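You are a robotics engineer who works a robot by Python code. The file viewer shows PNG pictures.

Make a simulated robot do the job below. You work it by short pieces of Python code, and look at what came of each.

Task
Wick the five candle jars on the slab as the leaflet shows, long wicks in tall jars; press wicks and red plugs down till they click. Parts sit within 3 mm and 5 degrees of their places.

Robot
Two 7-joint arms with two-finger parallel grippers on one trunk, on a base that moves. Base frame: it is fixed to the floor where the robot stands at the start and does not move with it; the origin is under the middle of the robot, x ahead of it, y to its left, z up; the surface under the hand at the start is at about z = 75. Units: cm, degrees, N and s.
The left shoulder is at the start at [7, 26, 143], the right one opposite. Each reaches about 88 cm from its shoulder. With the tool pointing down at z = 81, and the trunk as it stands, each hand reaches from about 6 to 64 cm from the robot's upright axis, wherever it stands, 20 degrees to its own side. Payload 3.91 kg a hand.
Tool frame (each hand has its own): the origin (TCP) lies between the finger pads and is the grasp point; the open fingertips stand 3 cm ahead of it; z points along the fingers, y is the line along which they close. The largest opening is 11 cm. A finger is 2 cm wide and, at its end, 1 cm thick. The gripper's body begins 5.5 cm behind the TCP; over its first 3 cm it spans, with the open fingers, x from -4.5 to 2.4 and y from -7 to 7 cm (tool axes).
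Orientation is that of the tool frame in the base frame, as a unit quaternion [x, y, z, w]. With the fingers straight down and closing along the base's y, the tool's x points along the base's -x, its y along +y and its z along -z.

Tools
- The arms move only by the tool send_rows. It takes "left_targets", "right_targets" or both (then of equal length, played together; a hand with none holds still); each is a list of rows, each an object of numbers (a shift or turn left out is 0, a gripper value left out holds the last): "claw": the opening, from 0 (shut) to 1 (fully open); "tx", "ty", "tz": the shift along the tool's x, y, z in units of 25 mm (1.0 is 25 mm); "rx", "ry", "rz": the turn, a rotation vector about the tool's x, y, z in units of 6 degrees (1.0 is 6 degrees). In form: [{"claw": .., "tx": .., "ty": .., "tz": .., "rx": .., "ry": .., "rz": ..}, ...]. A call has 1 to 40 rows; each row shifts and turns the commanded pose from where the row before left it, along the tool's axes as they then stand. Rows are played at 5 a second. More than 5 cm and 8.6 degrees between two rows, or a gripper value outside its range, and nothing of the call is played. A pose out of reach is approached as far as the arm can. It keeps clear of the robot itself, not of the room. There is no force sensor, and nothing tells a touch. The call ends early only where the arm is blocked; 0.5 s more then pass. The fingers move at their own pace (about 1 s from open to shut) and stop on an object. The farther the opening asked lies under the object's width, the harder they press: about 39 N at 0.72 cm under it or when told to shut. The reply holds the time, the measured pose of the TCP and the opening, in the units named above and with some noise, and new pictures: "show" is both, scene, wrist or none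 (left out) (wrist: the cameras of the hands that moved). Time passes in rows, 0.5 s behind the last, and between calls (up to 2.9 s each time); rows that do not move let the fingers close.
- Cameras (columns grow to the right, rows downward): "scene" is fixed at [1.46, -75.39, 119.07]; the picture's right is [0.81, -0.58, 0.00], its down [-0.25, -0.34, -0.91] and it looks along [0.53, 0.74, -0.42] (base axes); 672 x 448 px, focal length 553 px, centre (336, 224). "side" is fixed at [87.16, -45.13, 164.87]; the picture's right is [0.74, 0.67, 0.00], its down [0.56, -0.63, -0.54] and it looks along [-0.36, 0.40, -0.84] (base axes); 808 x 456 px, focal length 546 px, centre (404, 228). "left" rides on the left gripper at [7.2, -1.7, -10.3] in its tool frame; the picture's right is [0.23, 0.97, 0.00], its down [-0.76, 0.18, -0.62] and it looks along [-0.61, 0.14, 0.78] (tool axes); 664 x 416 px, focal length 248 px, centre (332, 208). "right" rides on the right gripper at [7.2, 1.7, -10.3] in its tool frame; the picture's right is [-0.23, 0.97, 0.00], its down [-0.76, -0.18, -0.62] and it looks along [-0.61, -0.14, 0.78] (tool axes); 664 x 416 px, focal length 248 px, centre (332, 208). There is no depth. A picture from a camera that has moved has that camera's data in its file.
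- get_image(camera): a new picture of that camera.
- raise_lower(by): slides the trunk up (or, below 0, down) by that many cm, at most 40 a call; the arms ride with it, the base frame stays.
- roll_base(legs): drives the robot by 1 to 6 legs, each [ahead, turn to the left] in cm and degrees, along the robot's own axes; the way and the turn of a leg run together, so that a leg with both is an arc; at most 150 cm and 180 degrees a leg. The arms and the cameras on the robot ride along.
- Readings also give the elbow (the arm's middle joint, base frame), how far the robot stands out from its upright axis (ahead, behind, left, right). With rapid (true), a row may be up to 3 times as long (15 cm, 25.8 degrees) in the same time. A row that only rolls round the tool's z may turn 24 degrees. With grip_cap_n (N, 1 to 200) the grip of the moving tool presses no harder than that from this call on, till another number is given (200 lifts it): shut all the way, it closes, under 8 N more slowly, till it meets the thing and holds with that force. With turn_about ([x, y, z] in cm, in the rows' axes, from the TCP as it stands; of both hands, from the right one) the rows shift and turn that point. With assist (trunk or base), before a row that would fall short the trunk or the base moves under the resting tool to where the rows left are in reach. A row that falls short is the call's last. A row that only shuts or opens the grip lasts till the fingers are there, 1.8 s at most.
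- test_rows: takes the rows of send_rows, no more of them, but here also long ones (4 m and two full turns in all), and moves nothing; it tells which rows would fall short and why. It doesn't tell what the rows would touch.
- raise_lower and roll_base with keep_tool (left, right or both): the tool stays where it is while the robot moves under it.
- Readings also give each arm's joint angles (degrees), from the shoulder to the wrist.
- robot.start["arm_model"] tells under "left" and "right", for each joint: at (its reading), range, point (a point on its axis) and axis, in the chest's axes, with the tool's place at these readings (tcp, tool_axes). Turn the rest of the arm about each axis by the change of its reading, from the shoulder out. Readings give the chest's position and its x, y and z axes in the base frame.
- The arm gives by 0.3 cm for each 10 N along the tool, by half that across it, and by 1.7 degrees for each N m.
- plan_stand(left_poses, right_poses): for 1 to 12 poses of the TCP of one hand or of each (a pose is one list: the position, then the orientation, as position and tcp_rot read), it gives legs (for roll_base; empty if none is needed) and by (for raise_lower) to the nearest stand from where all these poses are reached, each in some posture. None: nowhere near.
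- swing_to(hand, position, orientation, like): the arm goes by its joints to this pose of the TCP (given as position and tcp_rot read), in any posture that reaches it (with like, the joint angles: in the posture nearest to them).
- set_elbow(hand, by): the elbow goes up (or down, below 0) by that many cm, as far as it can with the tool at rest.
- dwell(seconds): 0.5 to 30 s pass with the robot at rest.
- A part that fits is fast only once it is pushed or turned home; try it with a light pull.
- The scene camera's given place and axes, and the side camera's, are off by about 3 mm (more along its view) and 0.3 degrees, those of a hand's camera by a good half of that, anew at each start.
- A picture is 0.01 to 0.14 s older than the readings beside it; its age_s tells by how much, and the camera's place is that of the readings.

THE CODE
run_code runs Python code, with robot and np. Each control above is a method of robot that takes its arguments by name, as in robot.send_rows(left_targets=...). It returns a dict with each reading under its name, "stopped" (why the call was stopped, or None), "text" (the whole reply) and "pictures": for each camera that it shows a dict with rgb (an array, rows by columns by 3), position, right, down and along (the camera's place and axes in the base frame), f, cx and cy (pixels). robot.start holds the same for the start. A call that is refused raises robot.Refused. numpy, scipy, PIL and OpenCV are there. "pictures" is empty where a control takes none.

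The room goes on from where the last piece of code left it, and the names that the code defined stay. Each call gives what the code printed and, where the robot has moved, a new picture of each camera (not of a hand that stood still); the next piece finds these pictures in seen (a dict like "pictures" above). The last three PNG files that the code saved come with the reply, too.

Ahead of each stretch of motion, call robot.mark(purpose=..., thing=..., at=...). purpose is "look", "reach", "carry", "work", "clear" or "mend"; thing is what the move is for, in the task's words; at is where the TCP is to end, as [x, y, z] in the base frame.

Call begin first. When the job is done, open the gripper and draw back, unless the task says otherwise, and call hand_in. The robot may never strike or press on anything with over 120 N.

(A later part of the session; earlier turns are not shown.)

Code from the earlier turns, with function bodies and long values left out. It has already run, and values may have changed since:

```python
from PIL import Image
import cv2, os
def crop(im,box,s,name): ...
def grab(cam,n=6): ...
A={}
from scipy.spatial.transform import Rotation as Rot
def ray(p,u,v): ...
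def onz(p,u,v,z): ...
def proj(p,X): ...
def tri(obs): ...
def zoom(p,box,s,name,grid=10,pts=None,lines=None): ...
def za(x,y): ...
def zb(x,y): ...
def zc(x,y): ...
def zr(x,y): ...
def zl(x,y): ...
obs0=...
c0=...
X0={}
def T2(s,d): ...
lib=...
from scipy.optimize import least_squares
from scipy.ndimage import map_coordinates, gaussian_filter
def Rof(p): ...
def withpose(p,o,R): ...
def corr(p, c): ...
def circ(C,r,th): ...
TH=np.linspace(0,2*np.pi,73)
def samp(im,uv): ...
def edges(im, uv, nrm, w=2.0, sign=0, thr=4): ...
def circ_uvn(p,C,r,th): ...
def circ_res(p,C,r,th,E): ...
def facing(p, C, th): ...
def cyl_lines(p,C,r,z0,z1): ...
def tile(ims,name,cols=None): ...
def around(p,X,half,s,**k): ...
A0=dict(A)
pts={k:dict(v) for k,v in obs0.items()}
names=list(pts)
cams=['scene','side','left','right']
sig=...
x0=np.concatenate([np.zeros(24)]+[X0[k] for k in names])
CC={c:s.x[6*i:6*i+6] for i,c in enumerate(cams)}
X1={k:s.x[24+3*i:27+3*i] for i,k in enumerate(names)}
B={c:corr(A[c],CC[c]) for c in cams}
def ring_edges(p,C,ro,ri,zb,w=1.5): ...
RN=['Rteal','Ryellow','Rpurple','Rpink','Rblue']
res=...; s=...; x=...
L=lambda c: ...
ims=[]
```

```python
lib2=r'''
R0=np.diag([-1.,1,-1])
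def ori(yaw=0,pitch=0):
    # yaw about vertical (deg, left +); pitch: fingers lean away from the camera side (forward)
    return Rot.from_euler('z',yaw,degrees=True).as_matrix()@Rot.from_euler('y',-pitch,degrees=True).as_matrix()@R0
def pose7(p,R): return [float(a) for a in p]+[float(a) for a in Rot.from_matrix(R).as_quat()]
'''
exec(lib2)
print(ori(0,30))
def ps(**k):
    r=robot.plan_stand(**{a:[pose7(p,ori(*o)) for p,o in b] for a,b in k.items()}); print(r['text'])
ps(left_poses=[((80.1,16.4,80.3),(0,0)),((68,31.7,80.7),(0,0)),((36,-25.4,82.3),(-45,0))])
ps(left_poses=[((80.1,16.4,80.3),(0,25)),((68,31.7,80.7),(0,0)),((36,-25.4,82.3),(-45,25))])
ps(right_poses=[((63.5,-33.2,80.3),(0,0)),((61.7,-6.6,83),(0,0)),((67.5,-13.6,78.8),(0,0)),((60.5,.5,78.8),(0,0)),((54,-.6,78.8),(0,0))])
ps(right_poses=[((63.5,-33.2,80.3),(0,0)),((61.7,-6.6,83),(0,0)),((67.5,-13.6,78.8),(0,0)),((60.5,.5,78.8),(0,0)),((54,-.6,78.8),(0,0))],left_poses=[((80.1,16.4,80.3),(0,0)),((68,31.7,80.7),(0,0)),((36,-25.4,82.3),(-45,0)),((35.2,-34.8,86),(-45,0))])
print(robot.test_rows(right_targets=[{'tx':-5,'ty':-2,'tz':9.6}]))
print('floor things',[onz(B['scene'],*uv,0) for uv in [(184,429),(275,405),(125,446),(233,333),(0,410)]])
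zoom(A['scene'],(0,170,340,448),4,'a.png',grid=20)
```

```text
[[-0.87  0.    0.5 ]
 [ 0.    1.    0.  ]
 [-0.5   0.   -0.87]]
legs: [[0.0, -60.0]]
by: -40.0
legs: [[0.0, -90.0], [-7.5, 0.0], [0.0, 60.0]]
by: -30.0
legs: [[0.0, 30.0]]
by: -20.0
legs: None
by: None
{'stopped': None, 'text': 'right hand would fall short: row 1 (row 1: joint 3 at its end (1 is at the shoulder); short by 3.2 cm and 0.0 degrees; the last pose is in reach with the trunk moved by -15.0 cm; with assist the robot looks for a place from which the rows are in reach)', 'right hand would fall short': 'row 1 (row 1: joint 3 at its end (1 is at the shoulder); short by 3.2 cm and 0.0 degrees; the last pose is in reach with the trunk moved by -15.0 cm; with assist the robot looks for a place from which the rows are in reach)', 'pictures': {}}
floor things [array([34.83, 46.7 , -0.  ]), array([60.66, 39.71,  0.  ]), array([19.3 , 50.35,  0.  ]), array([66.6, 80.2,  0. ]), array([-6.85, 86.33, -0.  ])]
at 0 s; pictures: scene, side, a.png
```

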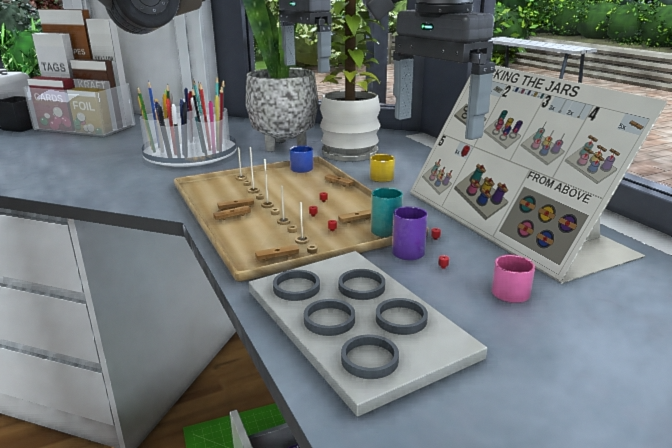

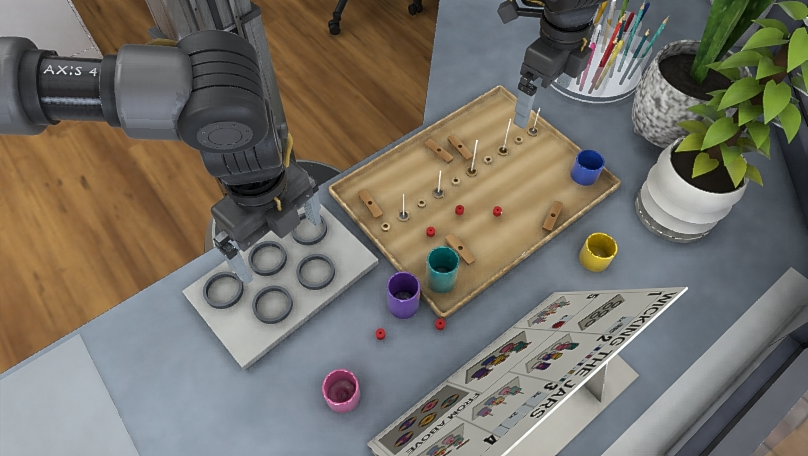

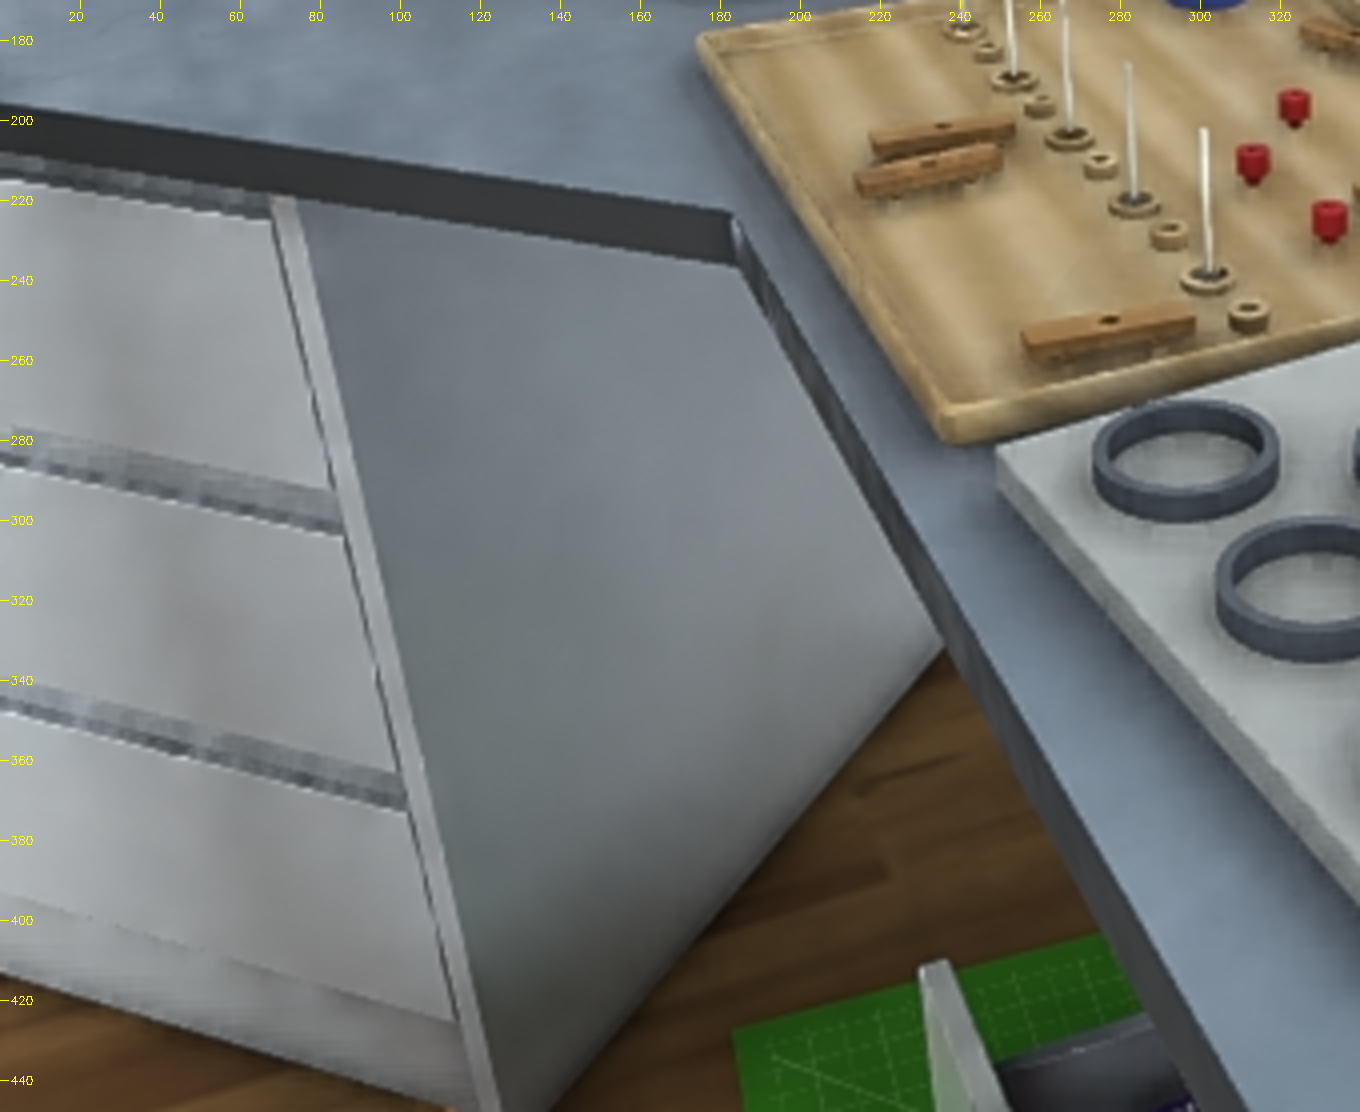

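```python
lib3=r'''
AM=robot.start['arm_model']
def rodr(a,t):
    a=np.asarray(a,float);a=a/np.linalg.norm(a)
    K=np.array([[0,-a[2],a[1]],[a[2],0,-a[0]],[-a[1],a[0],0]])
    return np.eye(3)+np.sin(t)*K+(1-np.cos(t))*K@K
def fk(h,q,full=False):
    m=AM[h];R=np.eye(3);t=np.zeros(3);P=[];Ax=[]
    for i in range(7):
        p=np.array(m['point'][i]);a=np.array(m['axis'][i])
        P.append(R@p+t);Ax.append(R@a)
        Ri=rodr(a,np.radians(q[i]-m['at'][i]))
        t=t+R@(p-Ri@p);R=R@Ri
    pos=R@np.array(m['tcp'])+t; Rt=R@np.array(m['tool_axes']).T
    return (pos,Rt,np.array(P),np.array(Ax)) if full else (pos,Rt)
def chest(stand):
    x,y,hd,dz=stand
    Rz=Rot.from_euler('z',hd,degrees=True).as_matrix()
    Rc=np.array([[1.0,0,0],[0,0.9999,-0.0118],[0,0.0118,0.9999]]).T
    return np.array([x,y,0])+Rz@np.array([0.1,1.75+.0118*dz,143.17+dz]),Rz@Rc
def ik(h,p,R,q0,stand,iters=80,center=0.02):
    c,Rc=chest(stand); pc=Rc.T@(np.asarray(p)-c);Rt=Rc.T@R
    rg=np.array(AM[h]['range']);q=np.array(q0,float)
    mid=rg.mean(1);half=(rg[:,1]-rg[:,0])/2
    for it in range(iters):
        pos,Rr,P,Ax=fk(h,q,True)
        e=np.concatenate([(pc-pos)/30,Rot.from_matrix(Rt@Rr.T).as_rotvec()])
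        J=np.concatenate([np.cross(Ax,pos-P).T/30,Ax.T])
        Jp=J.T@np.linalg.inv(J@J.T+1e-3*np.eye(6))
        g=-((q-mid)/half)**5*center*5 if it<iters-10 else np.zeros(7)
        dq=Jp@e+(np.eye(7)-np.linalg.pinv(J)@J)@g
        n=np.abs(dq).max()
        if n>.4:dq*=.4/n
        q=np.clip(q+np.degrees(dq),rg[:,0],rg[:,1])
    pos,Rr,P,Ax=fk(h,q,True)
    err=np.linalg.norm(pos-pc)+np.degrees(np.linalg.norm(Rot.from_matrix(Rt@Rr.T).as_rotvec()))/3
    return q,err,np.minimum(q-rg[:,0],rg[:,1]-q).min(),c+Rc@P[3]
'''
exec(lib3)
for h in ['left','right']:
    p,R=fk(h,robot.start[h+'_joint angles']);c,Rc=chest((-.1,-.1,.1,0));print(c+Rc@p, robot.start[h+'_position'])
qR=np.array(robot.start['right_joint angles']);qL=np.array(robot.start['left_joint angles'])
print(fk('left',qR*[1,1,-1,1,-1,1,-1]),fk('left',qR*[1,1,1,1,1,1,1]))
for h in ['left','right']:
    print(np.round(fk(h,np.zeros(7),True)[2],1),np.round(fk(h,np.zeros(7),True)[3],2),fk(h,np.zeros(7)))
```

```text
[ 60.78  16.35 104.67] [60.72, 17.46, 104.67]
[ 49.99 -29.56 103.87] [50.05, -28.54, 104.4]
(array([ 10.34,  75.96, -26.52]), array([[-0.21, -0.95, -0.25],
       [-0.95,  0.14,  0.3 ],
       [-0.25,  0.3 , -0.92]])) (array([ 49.92,  28.4 , -38.95]), array([[-1.,  0.,  0.],
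       [ 0.,  1.,  0.],
       [-0.,  0., -1.]]))
[[  7.   17.1   0.1]
 [  7.   24.3   0.2]
 [  7.   24.5 -11.2]
 [ 10.1  24.8 -37.7]
 [  7.   25.1 -60.9]
 [  7.   25.1 -68.6]
 [  7.   25.2 -74.1]] [[ 0.   -1.   -0.01]
 [ 1.   -0.   -0.  ]
 [ 0.   -0.01  1.  ]
 [ 0.   -1.   -0.01]
 [ 1.    0.   -0.  ]
 [ 0.   -1.   -0.01]
 [ 0.   -0.01  1.  ]] (array([  7.01,  25.37, -87.63]), array([[-1.  , -0.  , -0.  ],
       [-0.  ,  1.  ,  0.01],
       [ 0.  ,  0.01, -1.  ]]))
[[  7.  -20.5  -0.4]
 [  7.  -27.7  -0.5]
 [  7.  -27.6 -11.8]
 [ 10.1 -27.2 -38.3]
 [  7.  -27.  -61.5]
 [  7.  -26.9 -69.2]
 [  7.  -26.8 -74.7]] [[ 0.   -1.   -0.01]
 [-1.   -0.    0.  ]
 [-0.    0.01 -1.  ]
 [-0.   -1.   -0.01]
 [-1.   -0.   -0.  ]
 [-0.   -1.   -0.01]
 [ 0.    0.01 -1.  ]] (array([  7.01, -26.66, -88.25]), array([[-1.  , -0.  ,  0.  ],
       [-0.  ,  1.  ,  0.01],
       [-0.  ,  0.01, -1.  ]]))
at 0 s; pictures: none, as the robot has not moved
```

```python
seeds=[qR,qL,np.array([50,20,-45,70,-45,-60,60.]),np.array([60,10,-70,50,-60,-30,120.]),np.array([60,30,-60,80,-60,-40,0.]),np.array([90,30,-110,60,-70,20,150.])]
def best(h,p,R,stand):
    o=[ik(h,p,R,s,stand,50) for s in seeds]
    o=[a for a in o if a[1]<.3]
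    if not o: return None
    return max(o,key=lambda a:a[2])
RP={'pinkJ':((63.5,-33.2,80.3),0),'tealJ':((61.7,-6.6,83),20),'P2':((67.5,-13.6,78.8),0),'B4':((60.5,.5,78.8),-15),'Rteal':((35.2,-34.8,85),0),'RpurpleHi':((36.8,-16,99),0),'barP':((36.8,-16,88),85),'barT':((35.2,-35,88),85),'barB':((44.6,-21,85),85),'barBm':((44.6,-21,85),-95),'B2':((42,16,79),0),'W3':((50.4,17,87),30),'W4':((51.8,25.8,87),30),'W5':((53.3,34.6,85),30),'P5':((60.6,11.8,79),30),'B5':((69,18,79),45)}
LP={'yelJ':((80.1,16.4,80.3),0),'blueJ':((68,31.7,80.7),0),'Ryel':((36,-25.4,82.3),-50),'Rblue':((44.6,-21.3,82.3),-50),'RtealHi':((35.2,-34.8,97),-50),'Rpink':((43.8,-30.8,85),-50),'barPu':((36.8,-16,88),-95),'barB':((44.6,-21,85),-95),'B2':((42,16,79),0),'B5':((69,18,79),-90)}
import time;t0=time.time()
for stand in [(8,0,0,-20),(10,0,0,-25),(12,0,0,-25),(10,0,0,-30)]:
    print(stand)
    for h,D in (('right',RP),('left',LP)):
        print(' ',h,{k:(None if (b:=best(h,p,ori(y),stand)) is None else int(b[2])) for k,(p,y) in D.items()})
print(time.time()-t0)
```

```text
(8, 0, 0, -20)
  right {'pinkJ': 15, 'tealJ': 11, 'P2': 11, 'B4': 7, 'Rteal': 0, 'RpurpleHi': None, 'barP': 0, 'barT': None, 'barB': 14, 'barBm': 14, 'B2': 0, 'W3': None, 'W4': None, 'W5': None, 'P5': None, 'B5': None}
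  left {'yelJ': None, 'blueJ': 14, 'Ryel': None, 'Rblue': None, 'RtealHi': None, 'Rpink': None, 'barPu': None, 'barB': None, 'B2': None, 'B5': 19}
(10, 0, 0, -25)
  right {'pinkJ': 13, 'tealJ': 11, 'P2': 10, 'B4': None, 'Rteal': None, 'RpurpleHi': None, 'barP': None, 'barT': None, 'barB': 5, 'barBm': 5, 'B2': None, 'W3': None, 'W4': None, 'W5': None, 'P5': None, 'B5': None}
  left {'yelJ': 19, 'blueJ': 12, 'Ryel': None, 'Rblue': None, 'RtealHi': None, 'Rpink': None, 'barPu': None, 'barB': None, 'B2': None, 'B5': 17}
(12, 0, 0, -25)
  right {'pinkJ': 13, 'tealJ': 12, 'P2': 10, 'B4': None, 'Rteal': None, 'RpurpleHi': None, 'barP': None, 'barT': None, 'barB': 1, 'barBm': 1, 'B2': None, 'W3': None, 'W4': None, 'W5': None, 'P5': 1, 'B5': None}
  left {'yelJ': 17, 'blueJ': 12, 'Ryel': None, 'Rblue': None, 'RtealHi': None, 'Rpink': None, 'barPu': None, 'barB': None, 'B2': None, 'B5': 17}
(10, 0, 0, -30)
  right {'pinkJ': 11, 'tealJ': 12, 'P2': 9, 'B4': None, 'Rteal': None, 'RpurpleHi': None, 'barP': None, 'barT': None, 'barB': 1, 'barBm': 1, 'B2': None, 'W3': None, 'W4': None, 'W5': None, 'P5': 0, 'B5': None}
  left {'yelJ': 16, 'blueJ': 11, 'Ryel': None, 'Rblue': None, 'RtealHi': None, 'Rpink': None, 'barPu': None, 'barB': None, 'B2': None, 'B5': 16}
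41.43051266670227
at 0 s; pictures: none, as the robot has not moved
```

```python
def vrot(ax,t):
    return Rot.from_rotvec(np.outer(t,ax)).as_matrix()
rg=np.array(AM['left']['range'])
rng=np.random.default_rng(0)
SP=[];SQ=[];SM=[];SY=[];SE=[]
for rep in range(8):
    N=500000
    q=np.stack([rng.uniform(-30,130,N),rng.uniform(-23,100,N),rng.uniform(-147,100,N),rng.uniform(2,144,N)],1);t=np.radians(q)
    R3=vrot([0,-1,0],t[:,0])@vrot([1,0,0],t[:,1])@vrot([0,0,1],t[:,2])
    E=R3@np.array([3.1,0,-37.85]);R4=R3@vrot([0,-1,0],t[:,3])
    P5=E+R4@np.array([-3.1,0,-23.2])
    # a6 = R4*Rx(q5)*(0,-1,0): z comp = -cos*R4[2,1]-sin*R4[2,2]=0
    q5=np.arctan(-R4[:,2,1]/R4[:,2,2])
    R5=R4@vrot([1,0,0],q5)
    P6=P5+R5@np.array([0,0,-7.7])
    # up in link5 axes = R5[2,:]; Ry(-q6)*z=(-sin,0,cos)
    q6=np.arctan2(-R5[:,2,0],R5[:,2,2])
    R6=R5@vrot([0,-1,0],q6)
    Q=np.concatenate([q,np.degrees(q5)[:,None],np.degrees(q6)[:,None]],1)
    m=np.minimum(Q-rg[:6,0],rg[:6,1]-Q).min(1)
    ok=(m>0)&(P6[:,0]>-5)
    SP.append((P6-[0,0,19])[ok]);SQ.append(Q[ok]);SM.append(m[ok]);SY.append(np.degrees(np.arctan2(R6[:,1,0],R6[:,0,0]))[ok]);SE.append(E[ok])
SP,SQ,SM,SY,SE=[np.concatenate(a) for a in (SP,SQ,SM,SY,SE)]
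print(SP.shape)
# map: relative to the left shoulder
G=np.full((40,70,40),-1.)
I=np.floor((SP-[-4,-70,-90])/2).astype(int);ok=((I>=0)&(I<G.shape)).all(1)
np.maximum.at(G,tuple(I[ok].T),SM[ok])
from scipy.ndimage import maximum_filter, median_filter
ims=[]
for z in (-63,-57,-51,-45,-39,-33,-27,-21):
    k=int((z+90)//2);g=G[:,:,k]
    g=g[::-1,::-1]
    im=cv2.applyColorMap(np.clip(g*10,0,255).astype(np.uint8),cv2.COLORMAP_JET)[:,:,::-1].copy();im[g<0]=0
    im=cv2.resize(im,None,fx=7,fy=7,interpolation=cv2.INTER_NEAREST)
    for x in range(0,76,10):
        Y=int((76-x)*3.5);cv2.line(im,(0,Y),(490,Y),(120,120,120),1);cv2.putText(im,str(x),(0,Y),0,.4,(255,255,255),1)
    for y in range(-60,70,20):
        X=int((70-y)*3.5);cv2.line(im,(X,0),(X,280),(120,120,120),1);cv2.putText(im,str(y),(X,275),0,.4,(255,255,255),1)
    cv2.putText(im,'z rel %d'%z,(30,14),0,.5,(255,255,255),1);ims.append(im)
tile(ims,'a.png',3)
```

```text
(1513224, 3)
at 0 s; pictures: a.png
```

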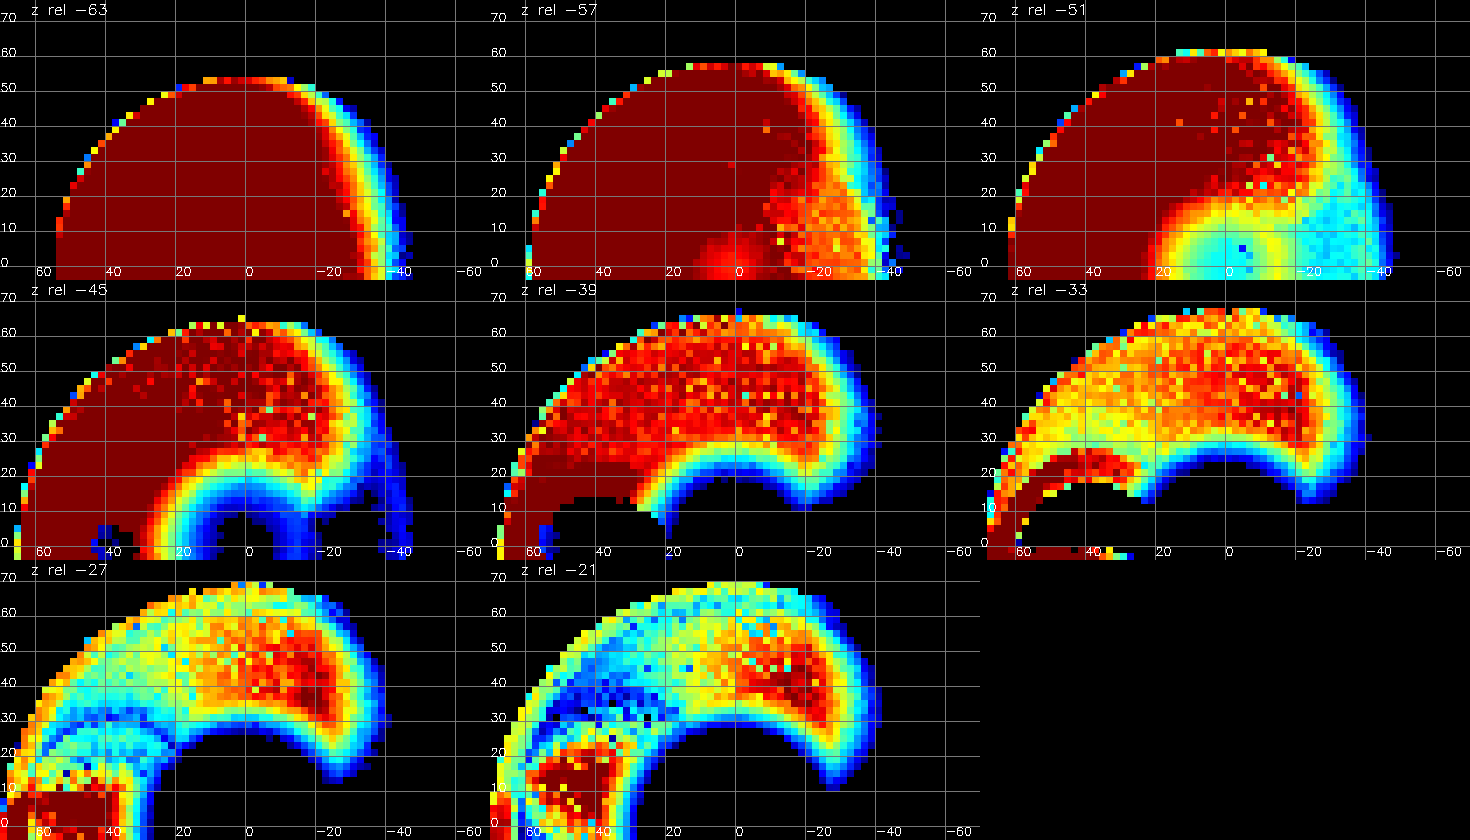

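```python
from scipy.spatial import cKDTree
tree=cKDTree(SP)
need={'pinkJ':(63.5,-33.2,80),'pinkJh':(63.5,-33.2,90),'yelJ':(80.1,16.4,80),'yelJh':(80.1,16.4,93),'blueJ':(68,31.7,80.5),'P2':(67.5,-13.6,78.6),'B1':(40.9,-3.5,78.8),'B1h':(40.9,-3.5,94),'B2':(42.1,16,78.8),'B2h':(42.1,16,94),'W1h':(47.4,-.8,95),'W3h':(50.4,17,97),'W5':(53.3,34.6,84),'Rt':(35.2,-34.8,85),'Rth':(35.2,-34.8,98),'Rp':(36.8,-16,85),'Rph':(36.8,-16,98),'Rb':(44.6,-21,82),'Rk':(43.8,-31,82)}
def marg(p,hd,dz,x=0,y=0):
    Rz=Rot.from_euler('z',hd,degrees=True).as_matrix()
    rel=Rz.T@(np.array(p)-[x,y,0])-[7,26.5,143.1+dz]
    I=tree.query_ball_point(rel,1.5)
    return int(SM[I].max()) if len(I) else -1
print(list(need))
for hd in (-45,-50,-55,-60):
    for dz in (-4,-8,-12):
        m=[marg(p,hd,dz) for p in need.values()];print(hd,dz,min(m),m)
def wrot(Rfrom,Rto): return np.degrees(Rot.from_matrix(Rfrom.T@Rto).as_rotvec())/6
for tgt in [(25,-30,100),(28,-32,100),(22,-36,98),(30,-35,104)]:
    d=R0.T@(np.array(tgt)-robot.start['right_position'])/2.5
    print(tgt,robot.test_rows(right_targets=[dict(tx=d[0],ty=d[1],tz=d[2])])['text'])
```

```text
['pinkJ', 'pinkJh', 'yelJ', 'yelJh', 'blueJ', 'P2', 'B1', 'B1h', 'B2', 'B2h', 'W1h', 'W3h', 'W5', 'Rt', 'Rth', 'Rp', 'Rph', 'Rb', 'Rk']
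-45 -4 -1 [-1, 21, 25, 30, 55, 35, 35, 17, 38, 10, 21, 17, 52, 17, 17, 25, 21, 27, 25]
-45 -8 -1 [-1, 21, 35, 25, 51, 37, 31, 10, 31, 3, 15, 12, 44, 17, 19, 24, 20, 24, 26]
-45 -12 -1 [19, 25, 34, 23, 47, 29, 26, 6, 22, -1, 10, 7, 39, 18, 19, 23, 16, 25, 26]
-50 -4 -1 [-1, 26, 34, 33, 59, 40, 37, 14, 37, 9, 17, 16, 52, 23, 21, 27, 21, 30, 30]
-50 -8 2 [24, 27, 36, 28, 59, 33, 32, 8, 29, 2, 12, 10, 45, 23, 24, 25, 16, 29, 26]
-50 -12 -1 [28, 21, 37, 22, 57, 31, 26, 2, 22, -1, 7, 5, 39, 22, 24, 24, 11, 27, 24]
-55 -4 9 [23, 27, 32, 37, 62, 40, 38, 10, 37, 9, 15, 15, 54, 28, 25, 27, 17, 30, 30]
-55 -8 -1 [32, 23, 39, 30, 62, 36, 31, 4, 29, 2, 8, -1, 44, 26, 23, 25, 12, 29, 29]
-55 -12 -1 [33, 24, 40, 23, 58, 33, 22, -1, 21, -1, 4, -1, 40, 25, 22, 21, 7, 27, 27]
-60 -4 -1 [34, 28, 37, 41, 59, 40, 38, 9, 36, 9, 13, -1, -1, 28, 25, 28, 12, 33, 30]
-60 -8 -1 [35, 26, 47, 34, 60, 36, 29, 2, 29, 3, 7, -1, -1, 24, 24, 24, 8, 27, 29]
-60 -12 -1 [31, 24, 46, 42, 56, 33, 22, -1, 21, -1, 1, -1, -1, 24, 23, 20, 3, 28, 28]
(25, -30, 100) right hand would fall short: row 1 (row 1: joint 3, 7 at its end (1 is at the shoulder); short by 1.1 cm and 1.0 degrees; another posture of the arm reaches the last pose; with assist the robot looks for a place from which the rows are in reach)
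(28, -32, 100) every row is in reach
(22, -36, 98) every row is in reach
(30, -35, 104) every row is in reach
at 0 s; pictures: scene, side
```

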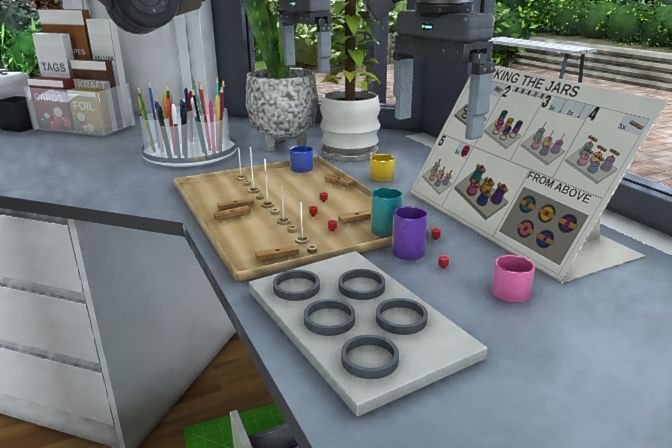

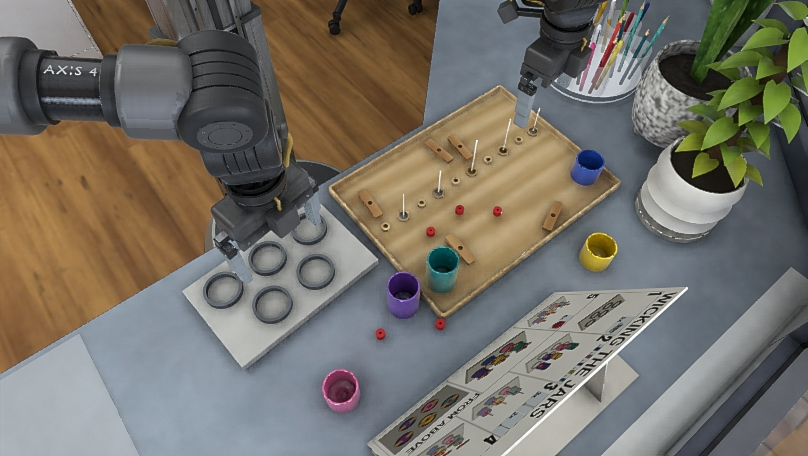

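```python
lib4=r'''
from scipy.spatial.transform import Slerp
LOG=[]
CMD={}
def meas(r,h='left'): return np.array(r[h+'_position'],float),Rot.from_quat(r[h+'_tcp_rot']).as_matrix()
def sync(r,h): CMD[h]=meas(r,h)
def rows_from(poses,h='left',start=None):
    p,R=start or CMD[h];rows=[]
    for q,S,cl in poses:
        d=R.T@(np.asarray(q,float)-p)/2.5;w=np.degrees(Rot.from_matrix(R.T@S).as_rotvec())/6
        row=dict(tx=float(d[0]),ty=float(d[1]),tz=float(d[2]),rx=float(w[0]),ry=float(w[1]),rz=float(w[2]))
        if cl is not None: row['claw']=float(np.clip(cl/11.,0,1))
        rows.append(row);p,R=np.asarray(q,float),S
    return rows
def path(wps,h='left',step=3.6,dstep=7.5,rnd=3.0,claw=None,claw_at=0,acc=1.2,start=None,endstep=None,rot_span=(0,1)):
    # wps: positions; last may be (pos,R). Rounded corners, eased speed. claw in cm.
    p0,Ra=start or CMD[h]
    pts=[p0];Rb=Ra
    for w in wps:
        if isinstance(w,tuple) and len(w)==2: pts.append(np.asarray(w[0],float));Rb=w[1]
        else: pts.append(np.asarray(w,float))
    D=[pts[0]]
    for i in range(1,len(pts)-1):
        a,b,c=pts[i-1],pts[i],pts[i+1];la=np.linalg.norm(b-a);lc=np.linalg.norm(c-b)
        r=min(rnd,la*(.999 if i==1 else .5),lc*(.999 if i==len(pts)-2 else .5))
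        if r<1e-6: D.append(b);continue
        s=b+(a-b)*r/la;e=b+(c-b)*r/lc
        for t in np.linspace(0,1,12): D.append((1-t)**2*s+2*t*(1-t)*b+t*t*e)
    D.append(pts[-1]);D=np.array(D)
    S=np.concatenate([[0],np.cumsum(np.linalg.norm(np.diff(D,axis=0),axis=1))]);Lg=S[-1]
    rv=Rot.from_matrix(Rb@Ra.T).as_rotvec();ang=np.degrees(np.linalg.norm(rv))
    span=rot_span[1]-rot_span[0]
    vmax=min(step/max(Lg,1e-6),dstep*span/max(ang,1e-6),1.)
    a=min(acc/step,1)*vmax
    n=1
    while True:
        v=np.minimum(np.minimum(np.arange(1,n+1),np.arange(n,0,-1))*a,vmax)
        if v.sum()>=1-1e-9: break
        n+=1
    u=np.cumsum(v)/v.sum()
    out=[]
    for k,t in enumerate(u):
        q=np.array([np.interp(t*Lg,S,D[:,j]) for j in range(3)])
        tr=np.clip((t-rot_span[0])/span,0,1)
        out.append((q,Rot.from_rotvec(rv*tr).as_matrix()@Ra,claw if (claw is not None and t>=claw_at) else None))
    return out
def play(poses,h='left',test=True,**k):
    global last
    for i in range(0,len(poses),40):
        ch=poses[i:i+40];rows=rows_from(ch,h)
        if test:
            t=robot.test_rows(**{h+'_targets':rows})['text']
            if 'every row is in reach' not in t: raise RuntimeError(t)
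        r=robot.send_rows(**{h+'_targets':rows},**k);last=r
        CMD[h]=(np.asarray(ch[-1][0],float),ch[-1][1])
        LOG.append((h,CMD[h],{a:b for a,b in r.items() if a!='pictures'}))
        if r['stopped']:
            print('STOPPED',r['stopped']);print(r['text']);raise RuntimeError('stopped')
    rep(r,h)
    return r
def rep(r,h='left'):
    p,R=meas(r,h);e=p-CMD[h][0];w=np.degrees(Rot.from_matrix(R@CMD[h][1].T).as_rotvec())
    print('t',r['time_s'],'pos',p,'off',e,'rot off',w,'w',r[h+'_gripper_width'],'q',r[h+'_joint angles'],'chest',r['chest position'])
def test(poses,h='left',start=None):
    return robot.test_rows(**{h+'_targets':rows_from(poses[:40],h,start)})['text']
'''
exec(lib4)
sync(robot.start,'left');sync(robot.start,'right')
robot.mark(purpose='clear',thing='idle right hand, out of the way of the slab',at=[22,-36,98])
r=play(path([[22,-36,98]],'right'),'right')
print(r['text'])
```

```text
t 3.3 pos [ 21.99 -36.19  97.39] off [-0.01 -0.19 -0.61] rot off [-0.11 -0.11 -0.  ] w 11.02 q [58.5, 68.0, -112.2, 134.6, -55.2, -42.8, 144.9] chest [-0.1, 1.63, 143.2]
time_s: 3.3
left_position: [60.67, 17.42, 104.69]
left_tcp_rot: [0.0, 1.0, -0.001, 0.002]
left_gripper_width: 10.99
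left_joint angles: [36.8, -10.2, 4.5, 74.6, -29.3, -114.0, 29.6]
left_elbow: [31.63, 19.46, 115.38]
right_position: [21.99, -36.19, 97.39]
right_tcp_rot: [0.001, 1.0, -0.002, 0.002]
right_gripper_width: 11.02
right_joint angles: [58.5, 68.0, -112.2, 134.6, -55.2, -42.8, 144.9]
right_elbow: [20.74, -59.97, 133.46]
right joints allow a turn about the tool's z of: [20.0, -320.0]
trunk travel left (down, up): [-94.0, 0.0]
robot x, y, heading: [-0.1, -0.11, 0.1]
stands out: [65.9, 28.4, 34.3, 65.7]
chest position: [-0.1, 1.63, 143.2]
chest axes: [[1.0, 0.0, 0.0004], [0.0, 0.9999, -0.0112], [-0.0004, 0.0112, 0.9999]]
at 3 s; pictures: scene, right, side
```

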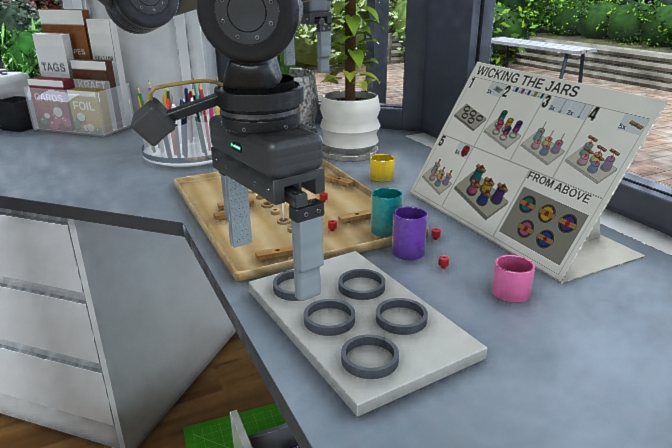

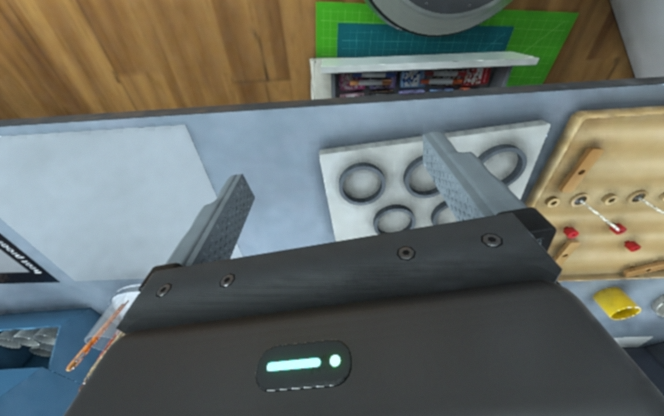

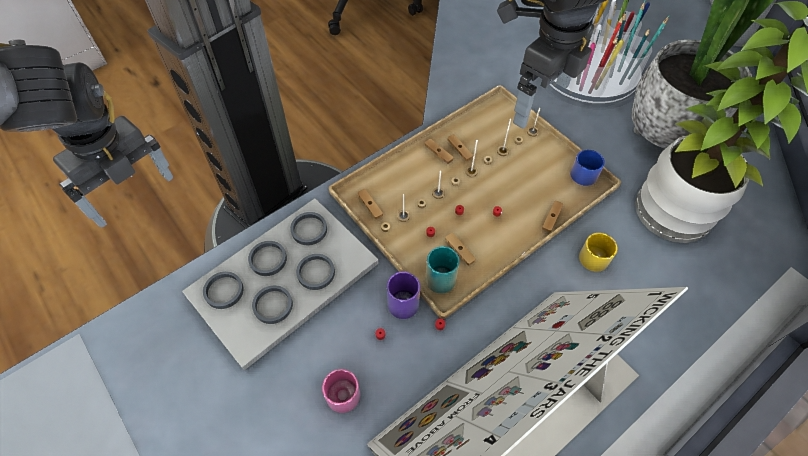

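```python
S1={c:grab(c,24)[0] for c in ['scene','side']}
robot.mark(purpose='reach',thing='pink jar',at=[51.1,-37.1,98.7])
r=robot.roll_base(legs=[[0,-52]]);print(r['stopped'],r['robot x, y, heading'])
r=robot.raise_lower(by=-6);print(r['text'])
sync(r,'left');sync(r,'right');last=r
```

```text
None [0.08, -0.12, -51.7]
time_s: 7.6
left_position: [51.24, -36.86, 98.64]
left_tcp_rot: [0.435, 0.9, 0.0, 0.001]
left_gripper_width: 10.99
left_joint angles: [36.3, -9.4, 8.1, 75.4, -30.0, -113.7, 26.8]
left_elbow: [35.52, -12.17, 108.99]
right_position: [-14.99, -39.8, 91.31]
right_tcp_rot: [0.435, 0.9, -0.002, 0.002]
right_gripper_width: 11.02
right_joint angles: [60.6, 62.2, -113.9, 137.5, -62.3, -45.5, 156.9]
right_elbow: [-30.92, -54.69, 126.38]
trunk travel left (down, up): [-88.1, 5.9]
robot x, y, heading: [0.08, -0.12, -51.7]
stands out: [65.8, 28.4, 32.4, 66.9]
chest position: [-1.41, -1.0, 137.16]
chest axes: [[0.6215, -0.7834, 0.0003], [0.7833, 0.6215, 0.0122], [-0.0098, -0.0073, 0.9999]]
at 8 s; pictures: scene, right, left, side
```

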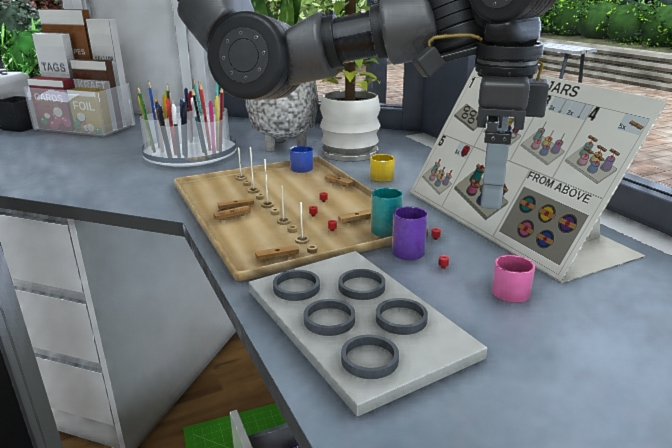

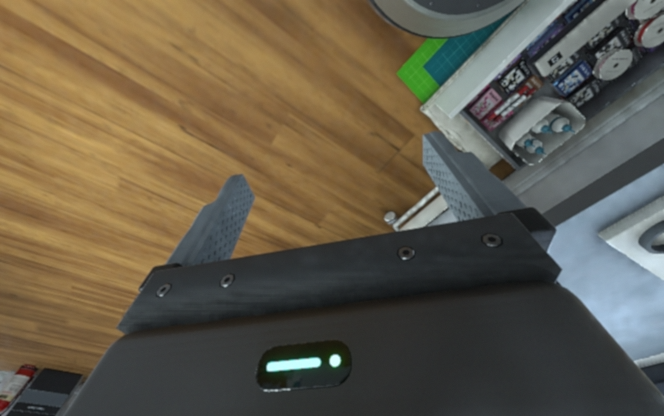

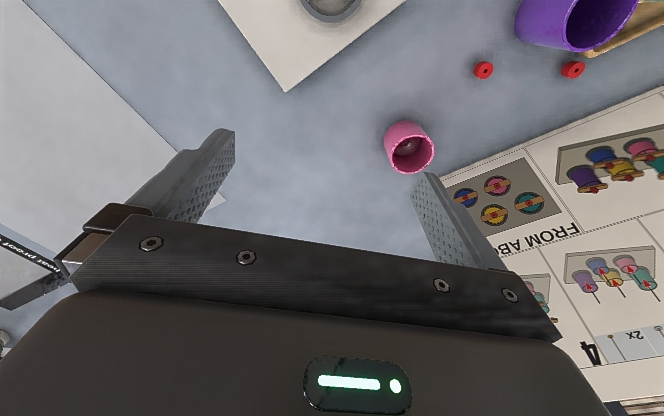

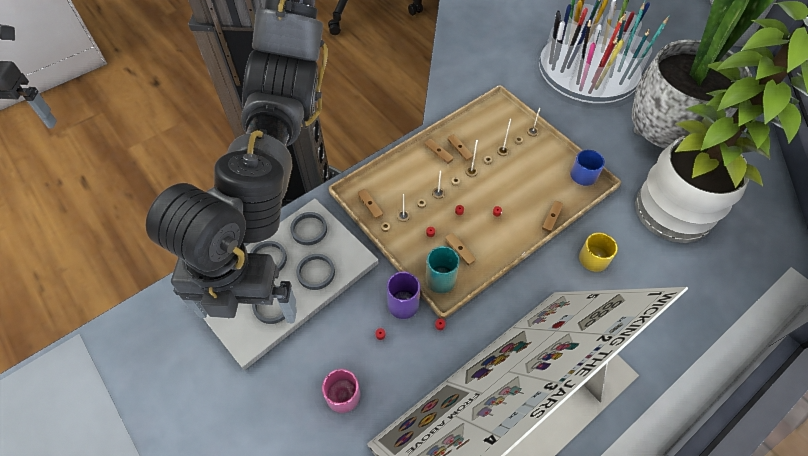

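```python
FR=[]
def snap(tag='',n=10,cams=('left',),r=None):
    r=r or last
    out={}
    for c in cams:
        p,_=grab(c,n);p['cam']=c;p['tag']=tag;p['tcp']=meas(r);p['cmd']=CMD['left'];p['w']=r['left_gripper_width'];p['id']=len(FR)
        FR.append(p);out[c]=p
        if c=='left':
            tp,tR=p['tcp'];print('frame',p['id'],'cam in tool',np.round(tR.T@(p['position']-tp),2),np.round(np.degrees(Rot.from_matrix(Rof(A0['left']).T@meas(robot.start)[1]@tR.T@Rof(p)).as_rotvec()),2))
    return out if len(cams)>1 else out[cams[0]]
for c in ['scene','side','left','right']:
    p=A0[c];p['cam']=c;p['tag']='start';p['tcp']=meas(robot.start,c if c=='right' else 'left');p['id']=len(FR);FR.append(p)
tp,tR=meas(robot.start);print(tR.T@(A0['left']['position']-tp))
f=snap('stand')
g=corr(f,CC['left'])
zoom(g,(240,0,664,200),3.5,'a.png',grid=20,pts=[proj(g,X1[k]) for k in ['C2','P1','P2']],lines=[proj(g,circ(X1['Jpink'],2.8,TH)),proj(g,circ(X1['Jpurple'],2.8,TH)),proj(g,circ([43.81,-30.77,78.08],3.39,TH))])
zoom(g,(430,80,664,400),4,'b.png',grid=0)
```

```text
[  7.15  -1.64 -10.16]
frame 4 cam in tool [  7.24  -1.71 -10.35] [0.04 0.09 0.01]
at 8 s; pictures: a.png, b.png
```

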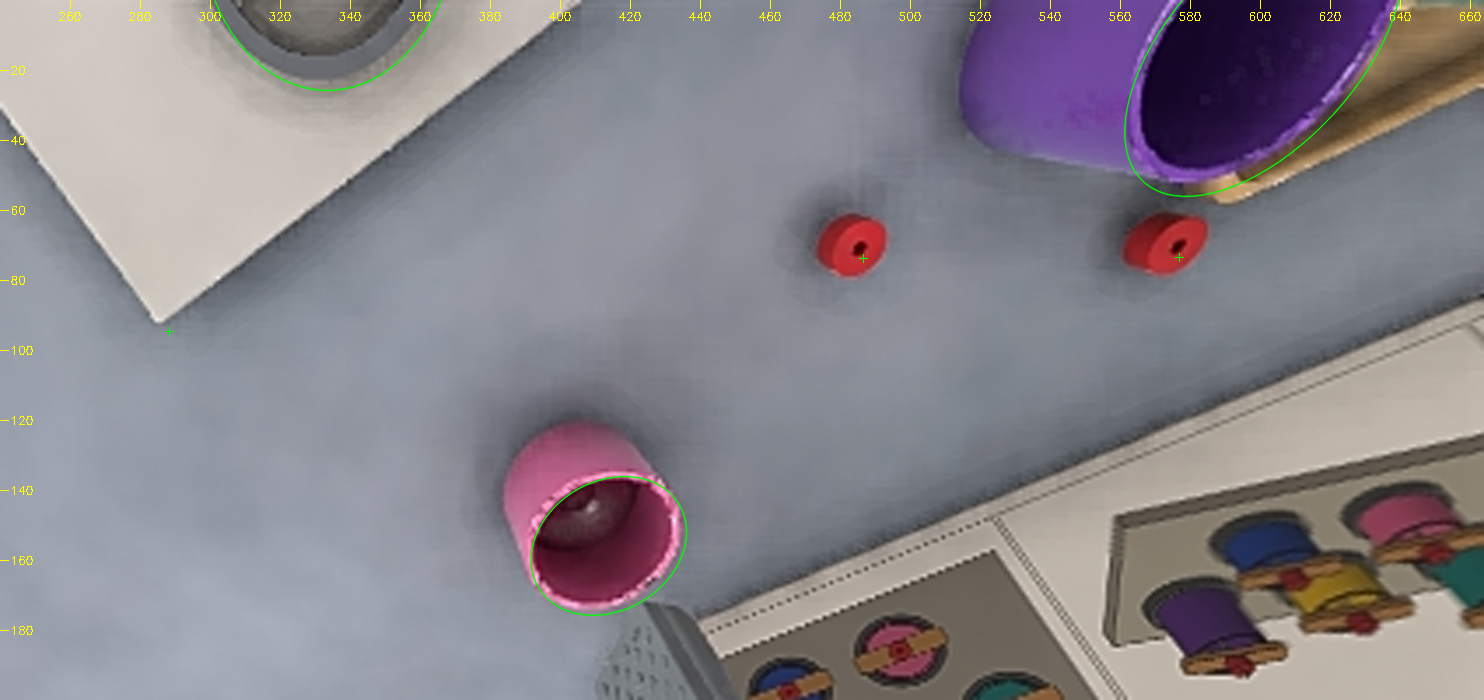

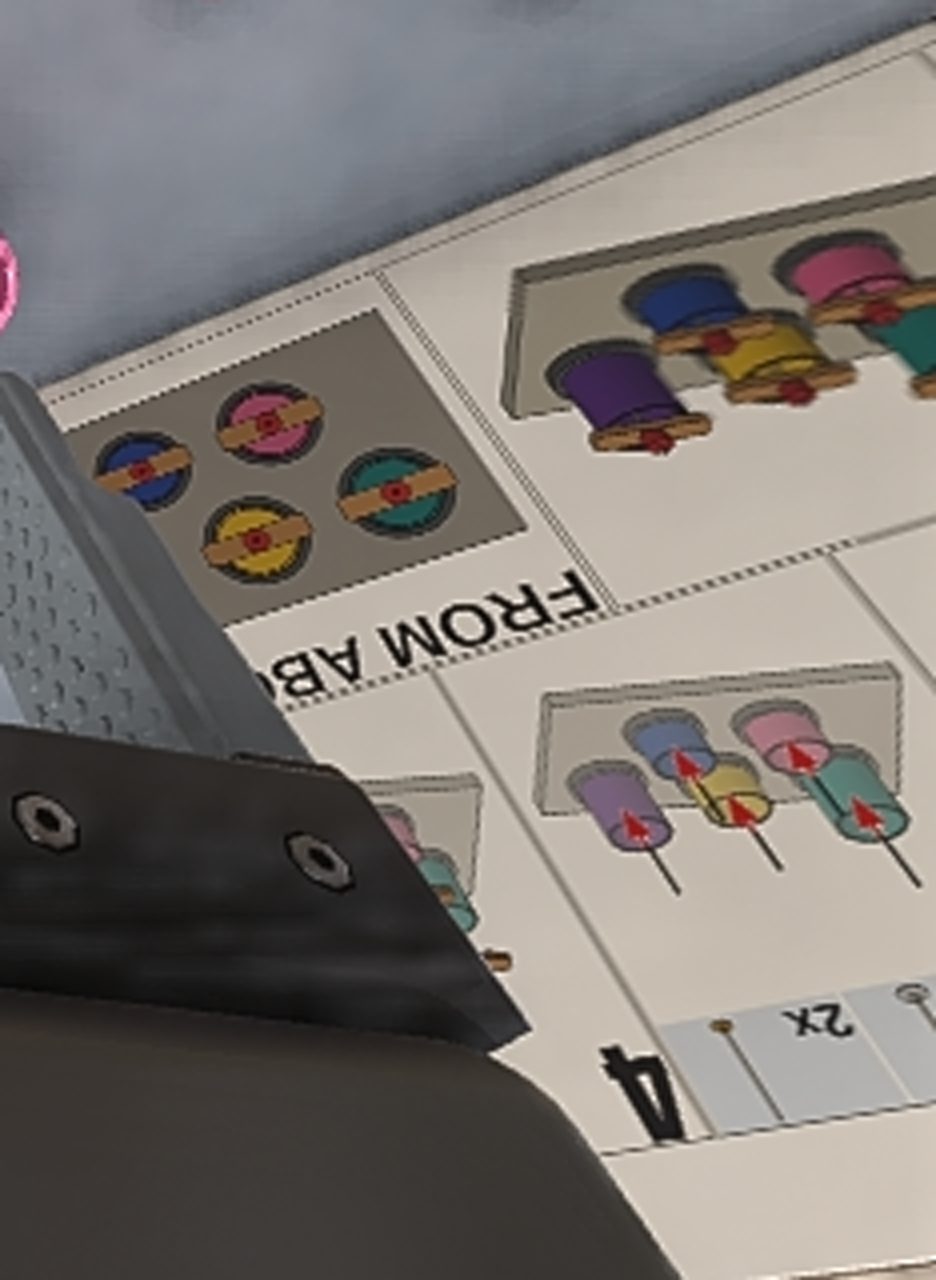

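```python
robot.mark(purpose='reach',thing='pink jar',at=[63.4,-33.1,80.2])
YJ=-52
r=play(path([([63.4,-33.1,86.0],ori(YJ))],claw=8.0))
f=snap('over pink')
g=corr(f,CC['left'])
zoom(g,(200,0,500,260),4,'a.png',grid=20,pts=[proj(g,X1[k]) for k in ['C2','P1','P2']],lines=[proj(g,circ(X1['Jpink'],2.8,TH))])
```

```text
t 10.3 pos [ 63.36 -32.88  85.82] off [-0.04  0.22 -0.18] rot off [ 0.26  0.   -0.21] w 8.02 q [45.3, 6.5, 0.9, 34.3, -24.4, -79.1, 18.3] chest [-1.38, -1.03, 137.16]
frame 5 cam in tool [  7.28  -1.74 -10.42] [-0.14 -0.   -0.1 ]
at 10 s; pictures: scene, left, side, a.png
```

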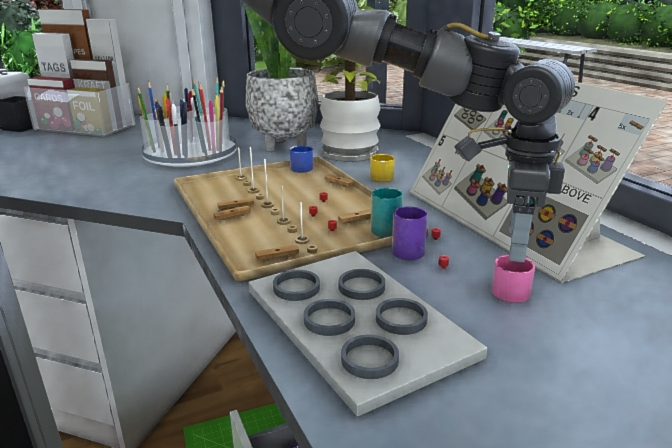

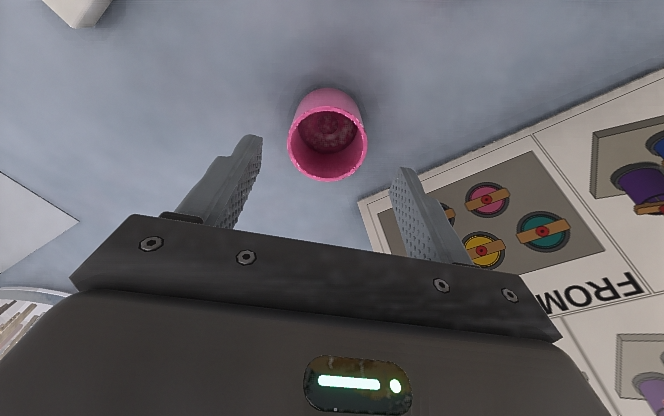

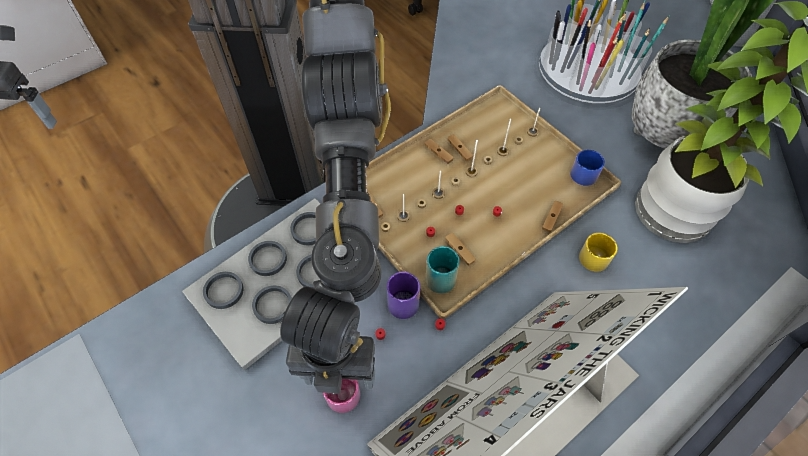

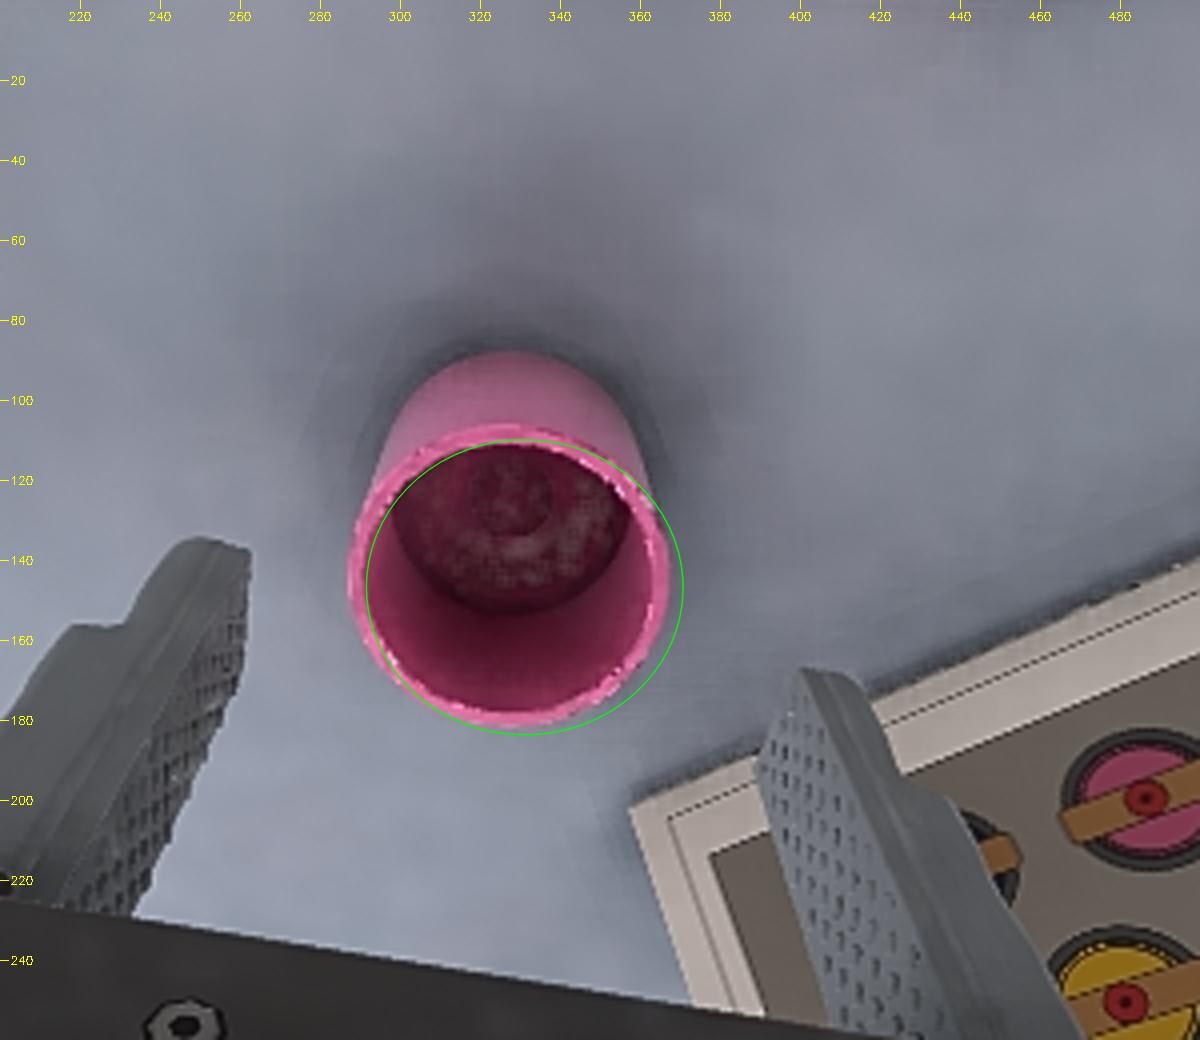

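```python
# nominal camera in the tool frame
tc=np.array([7.22,-1.70,-10.3])
Rs=[p['tcp'][1].T@Rof(p) for p in FR if p['cam']=='left']
Rc_t=Rot.from_matrix(np.array(Rs)).mean().as_matrix();print(np.round(Rc_t,4))
def toolcam(p=None,c=None):
    q=withpose(p or FR[2],tc,Rc_t)
    return corr(q,c) if c is not None else q
ims=[]
for p,w in ((FR[4],10.99),(FR[5],8.02)):
    q=toolcam(p)
    for sg in (-1,1):
        L=[proj(q,[[1,sg*w/2,0],[1,sg*w/2,3],[-1,sg*w/2,3],[-1,sg*w/2,0]]),proj(q,[[1,sg*w/2,3],[1,sg*(w/2+1),3],[1,sg*(w/2+1),0]])]
        ims.append(around(q,[0,sg*w/2,2.2],30,11,lines=L))
tile(ims,'a.png',2)
```

```text
[[ 0.23 -0.76 -0.61]
 [ 0.97  0.18  0.14]
 [ 0.   -0.62  0.78]]
at 10 s; pictures: a.png
```

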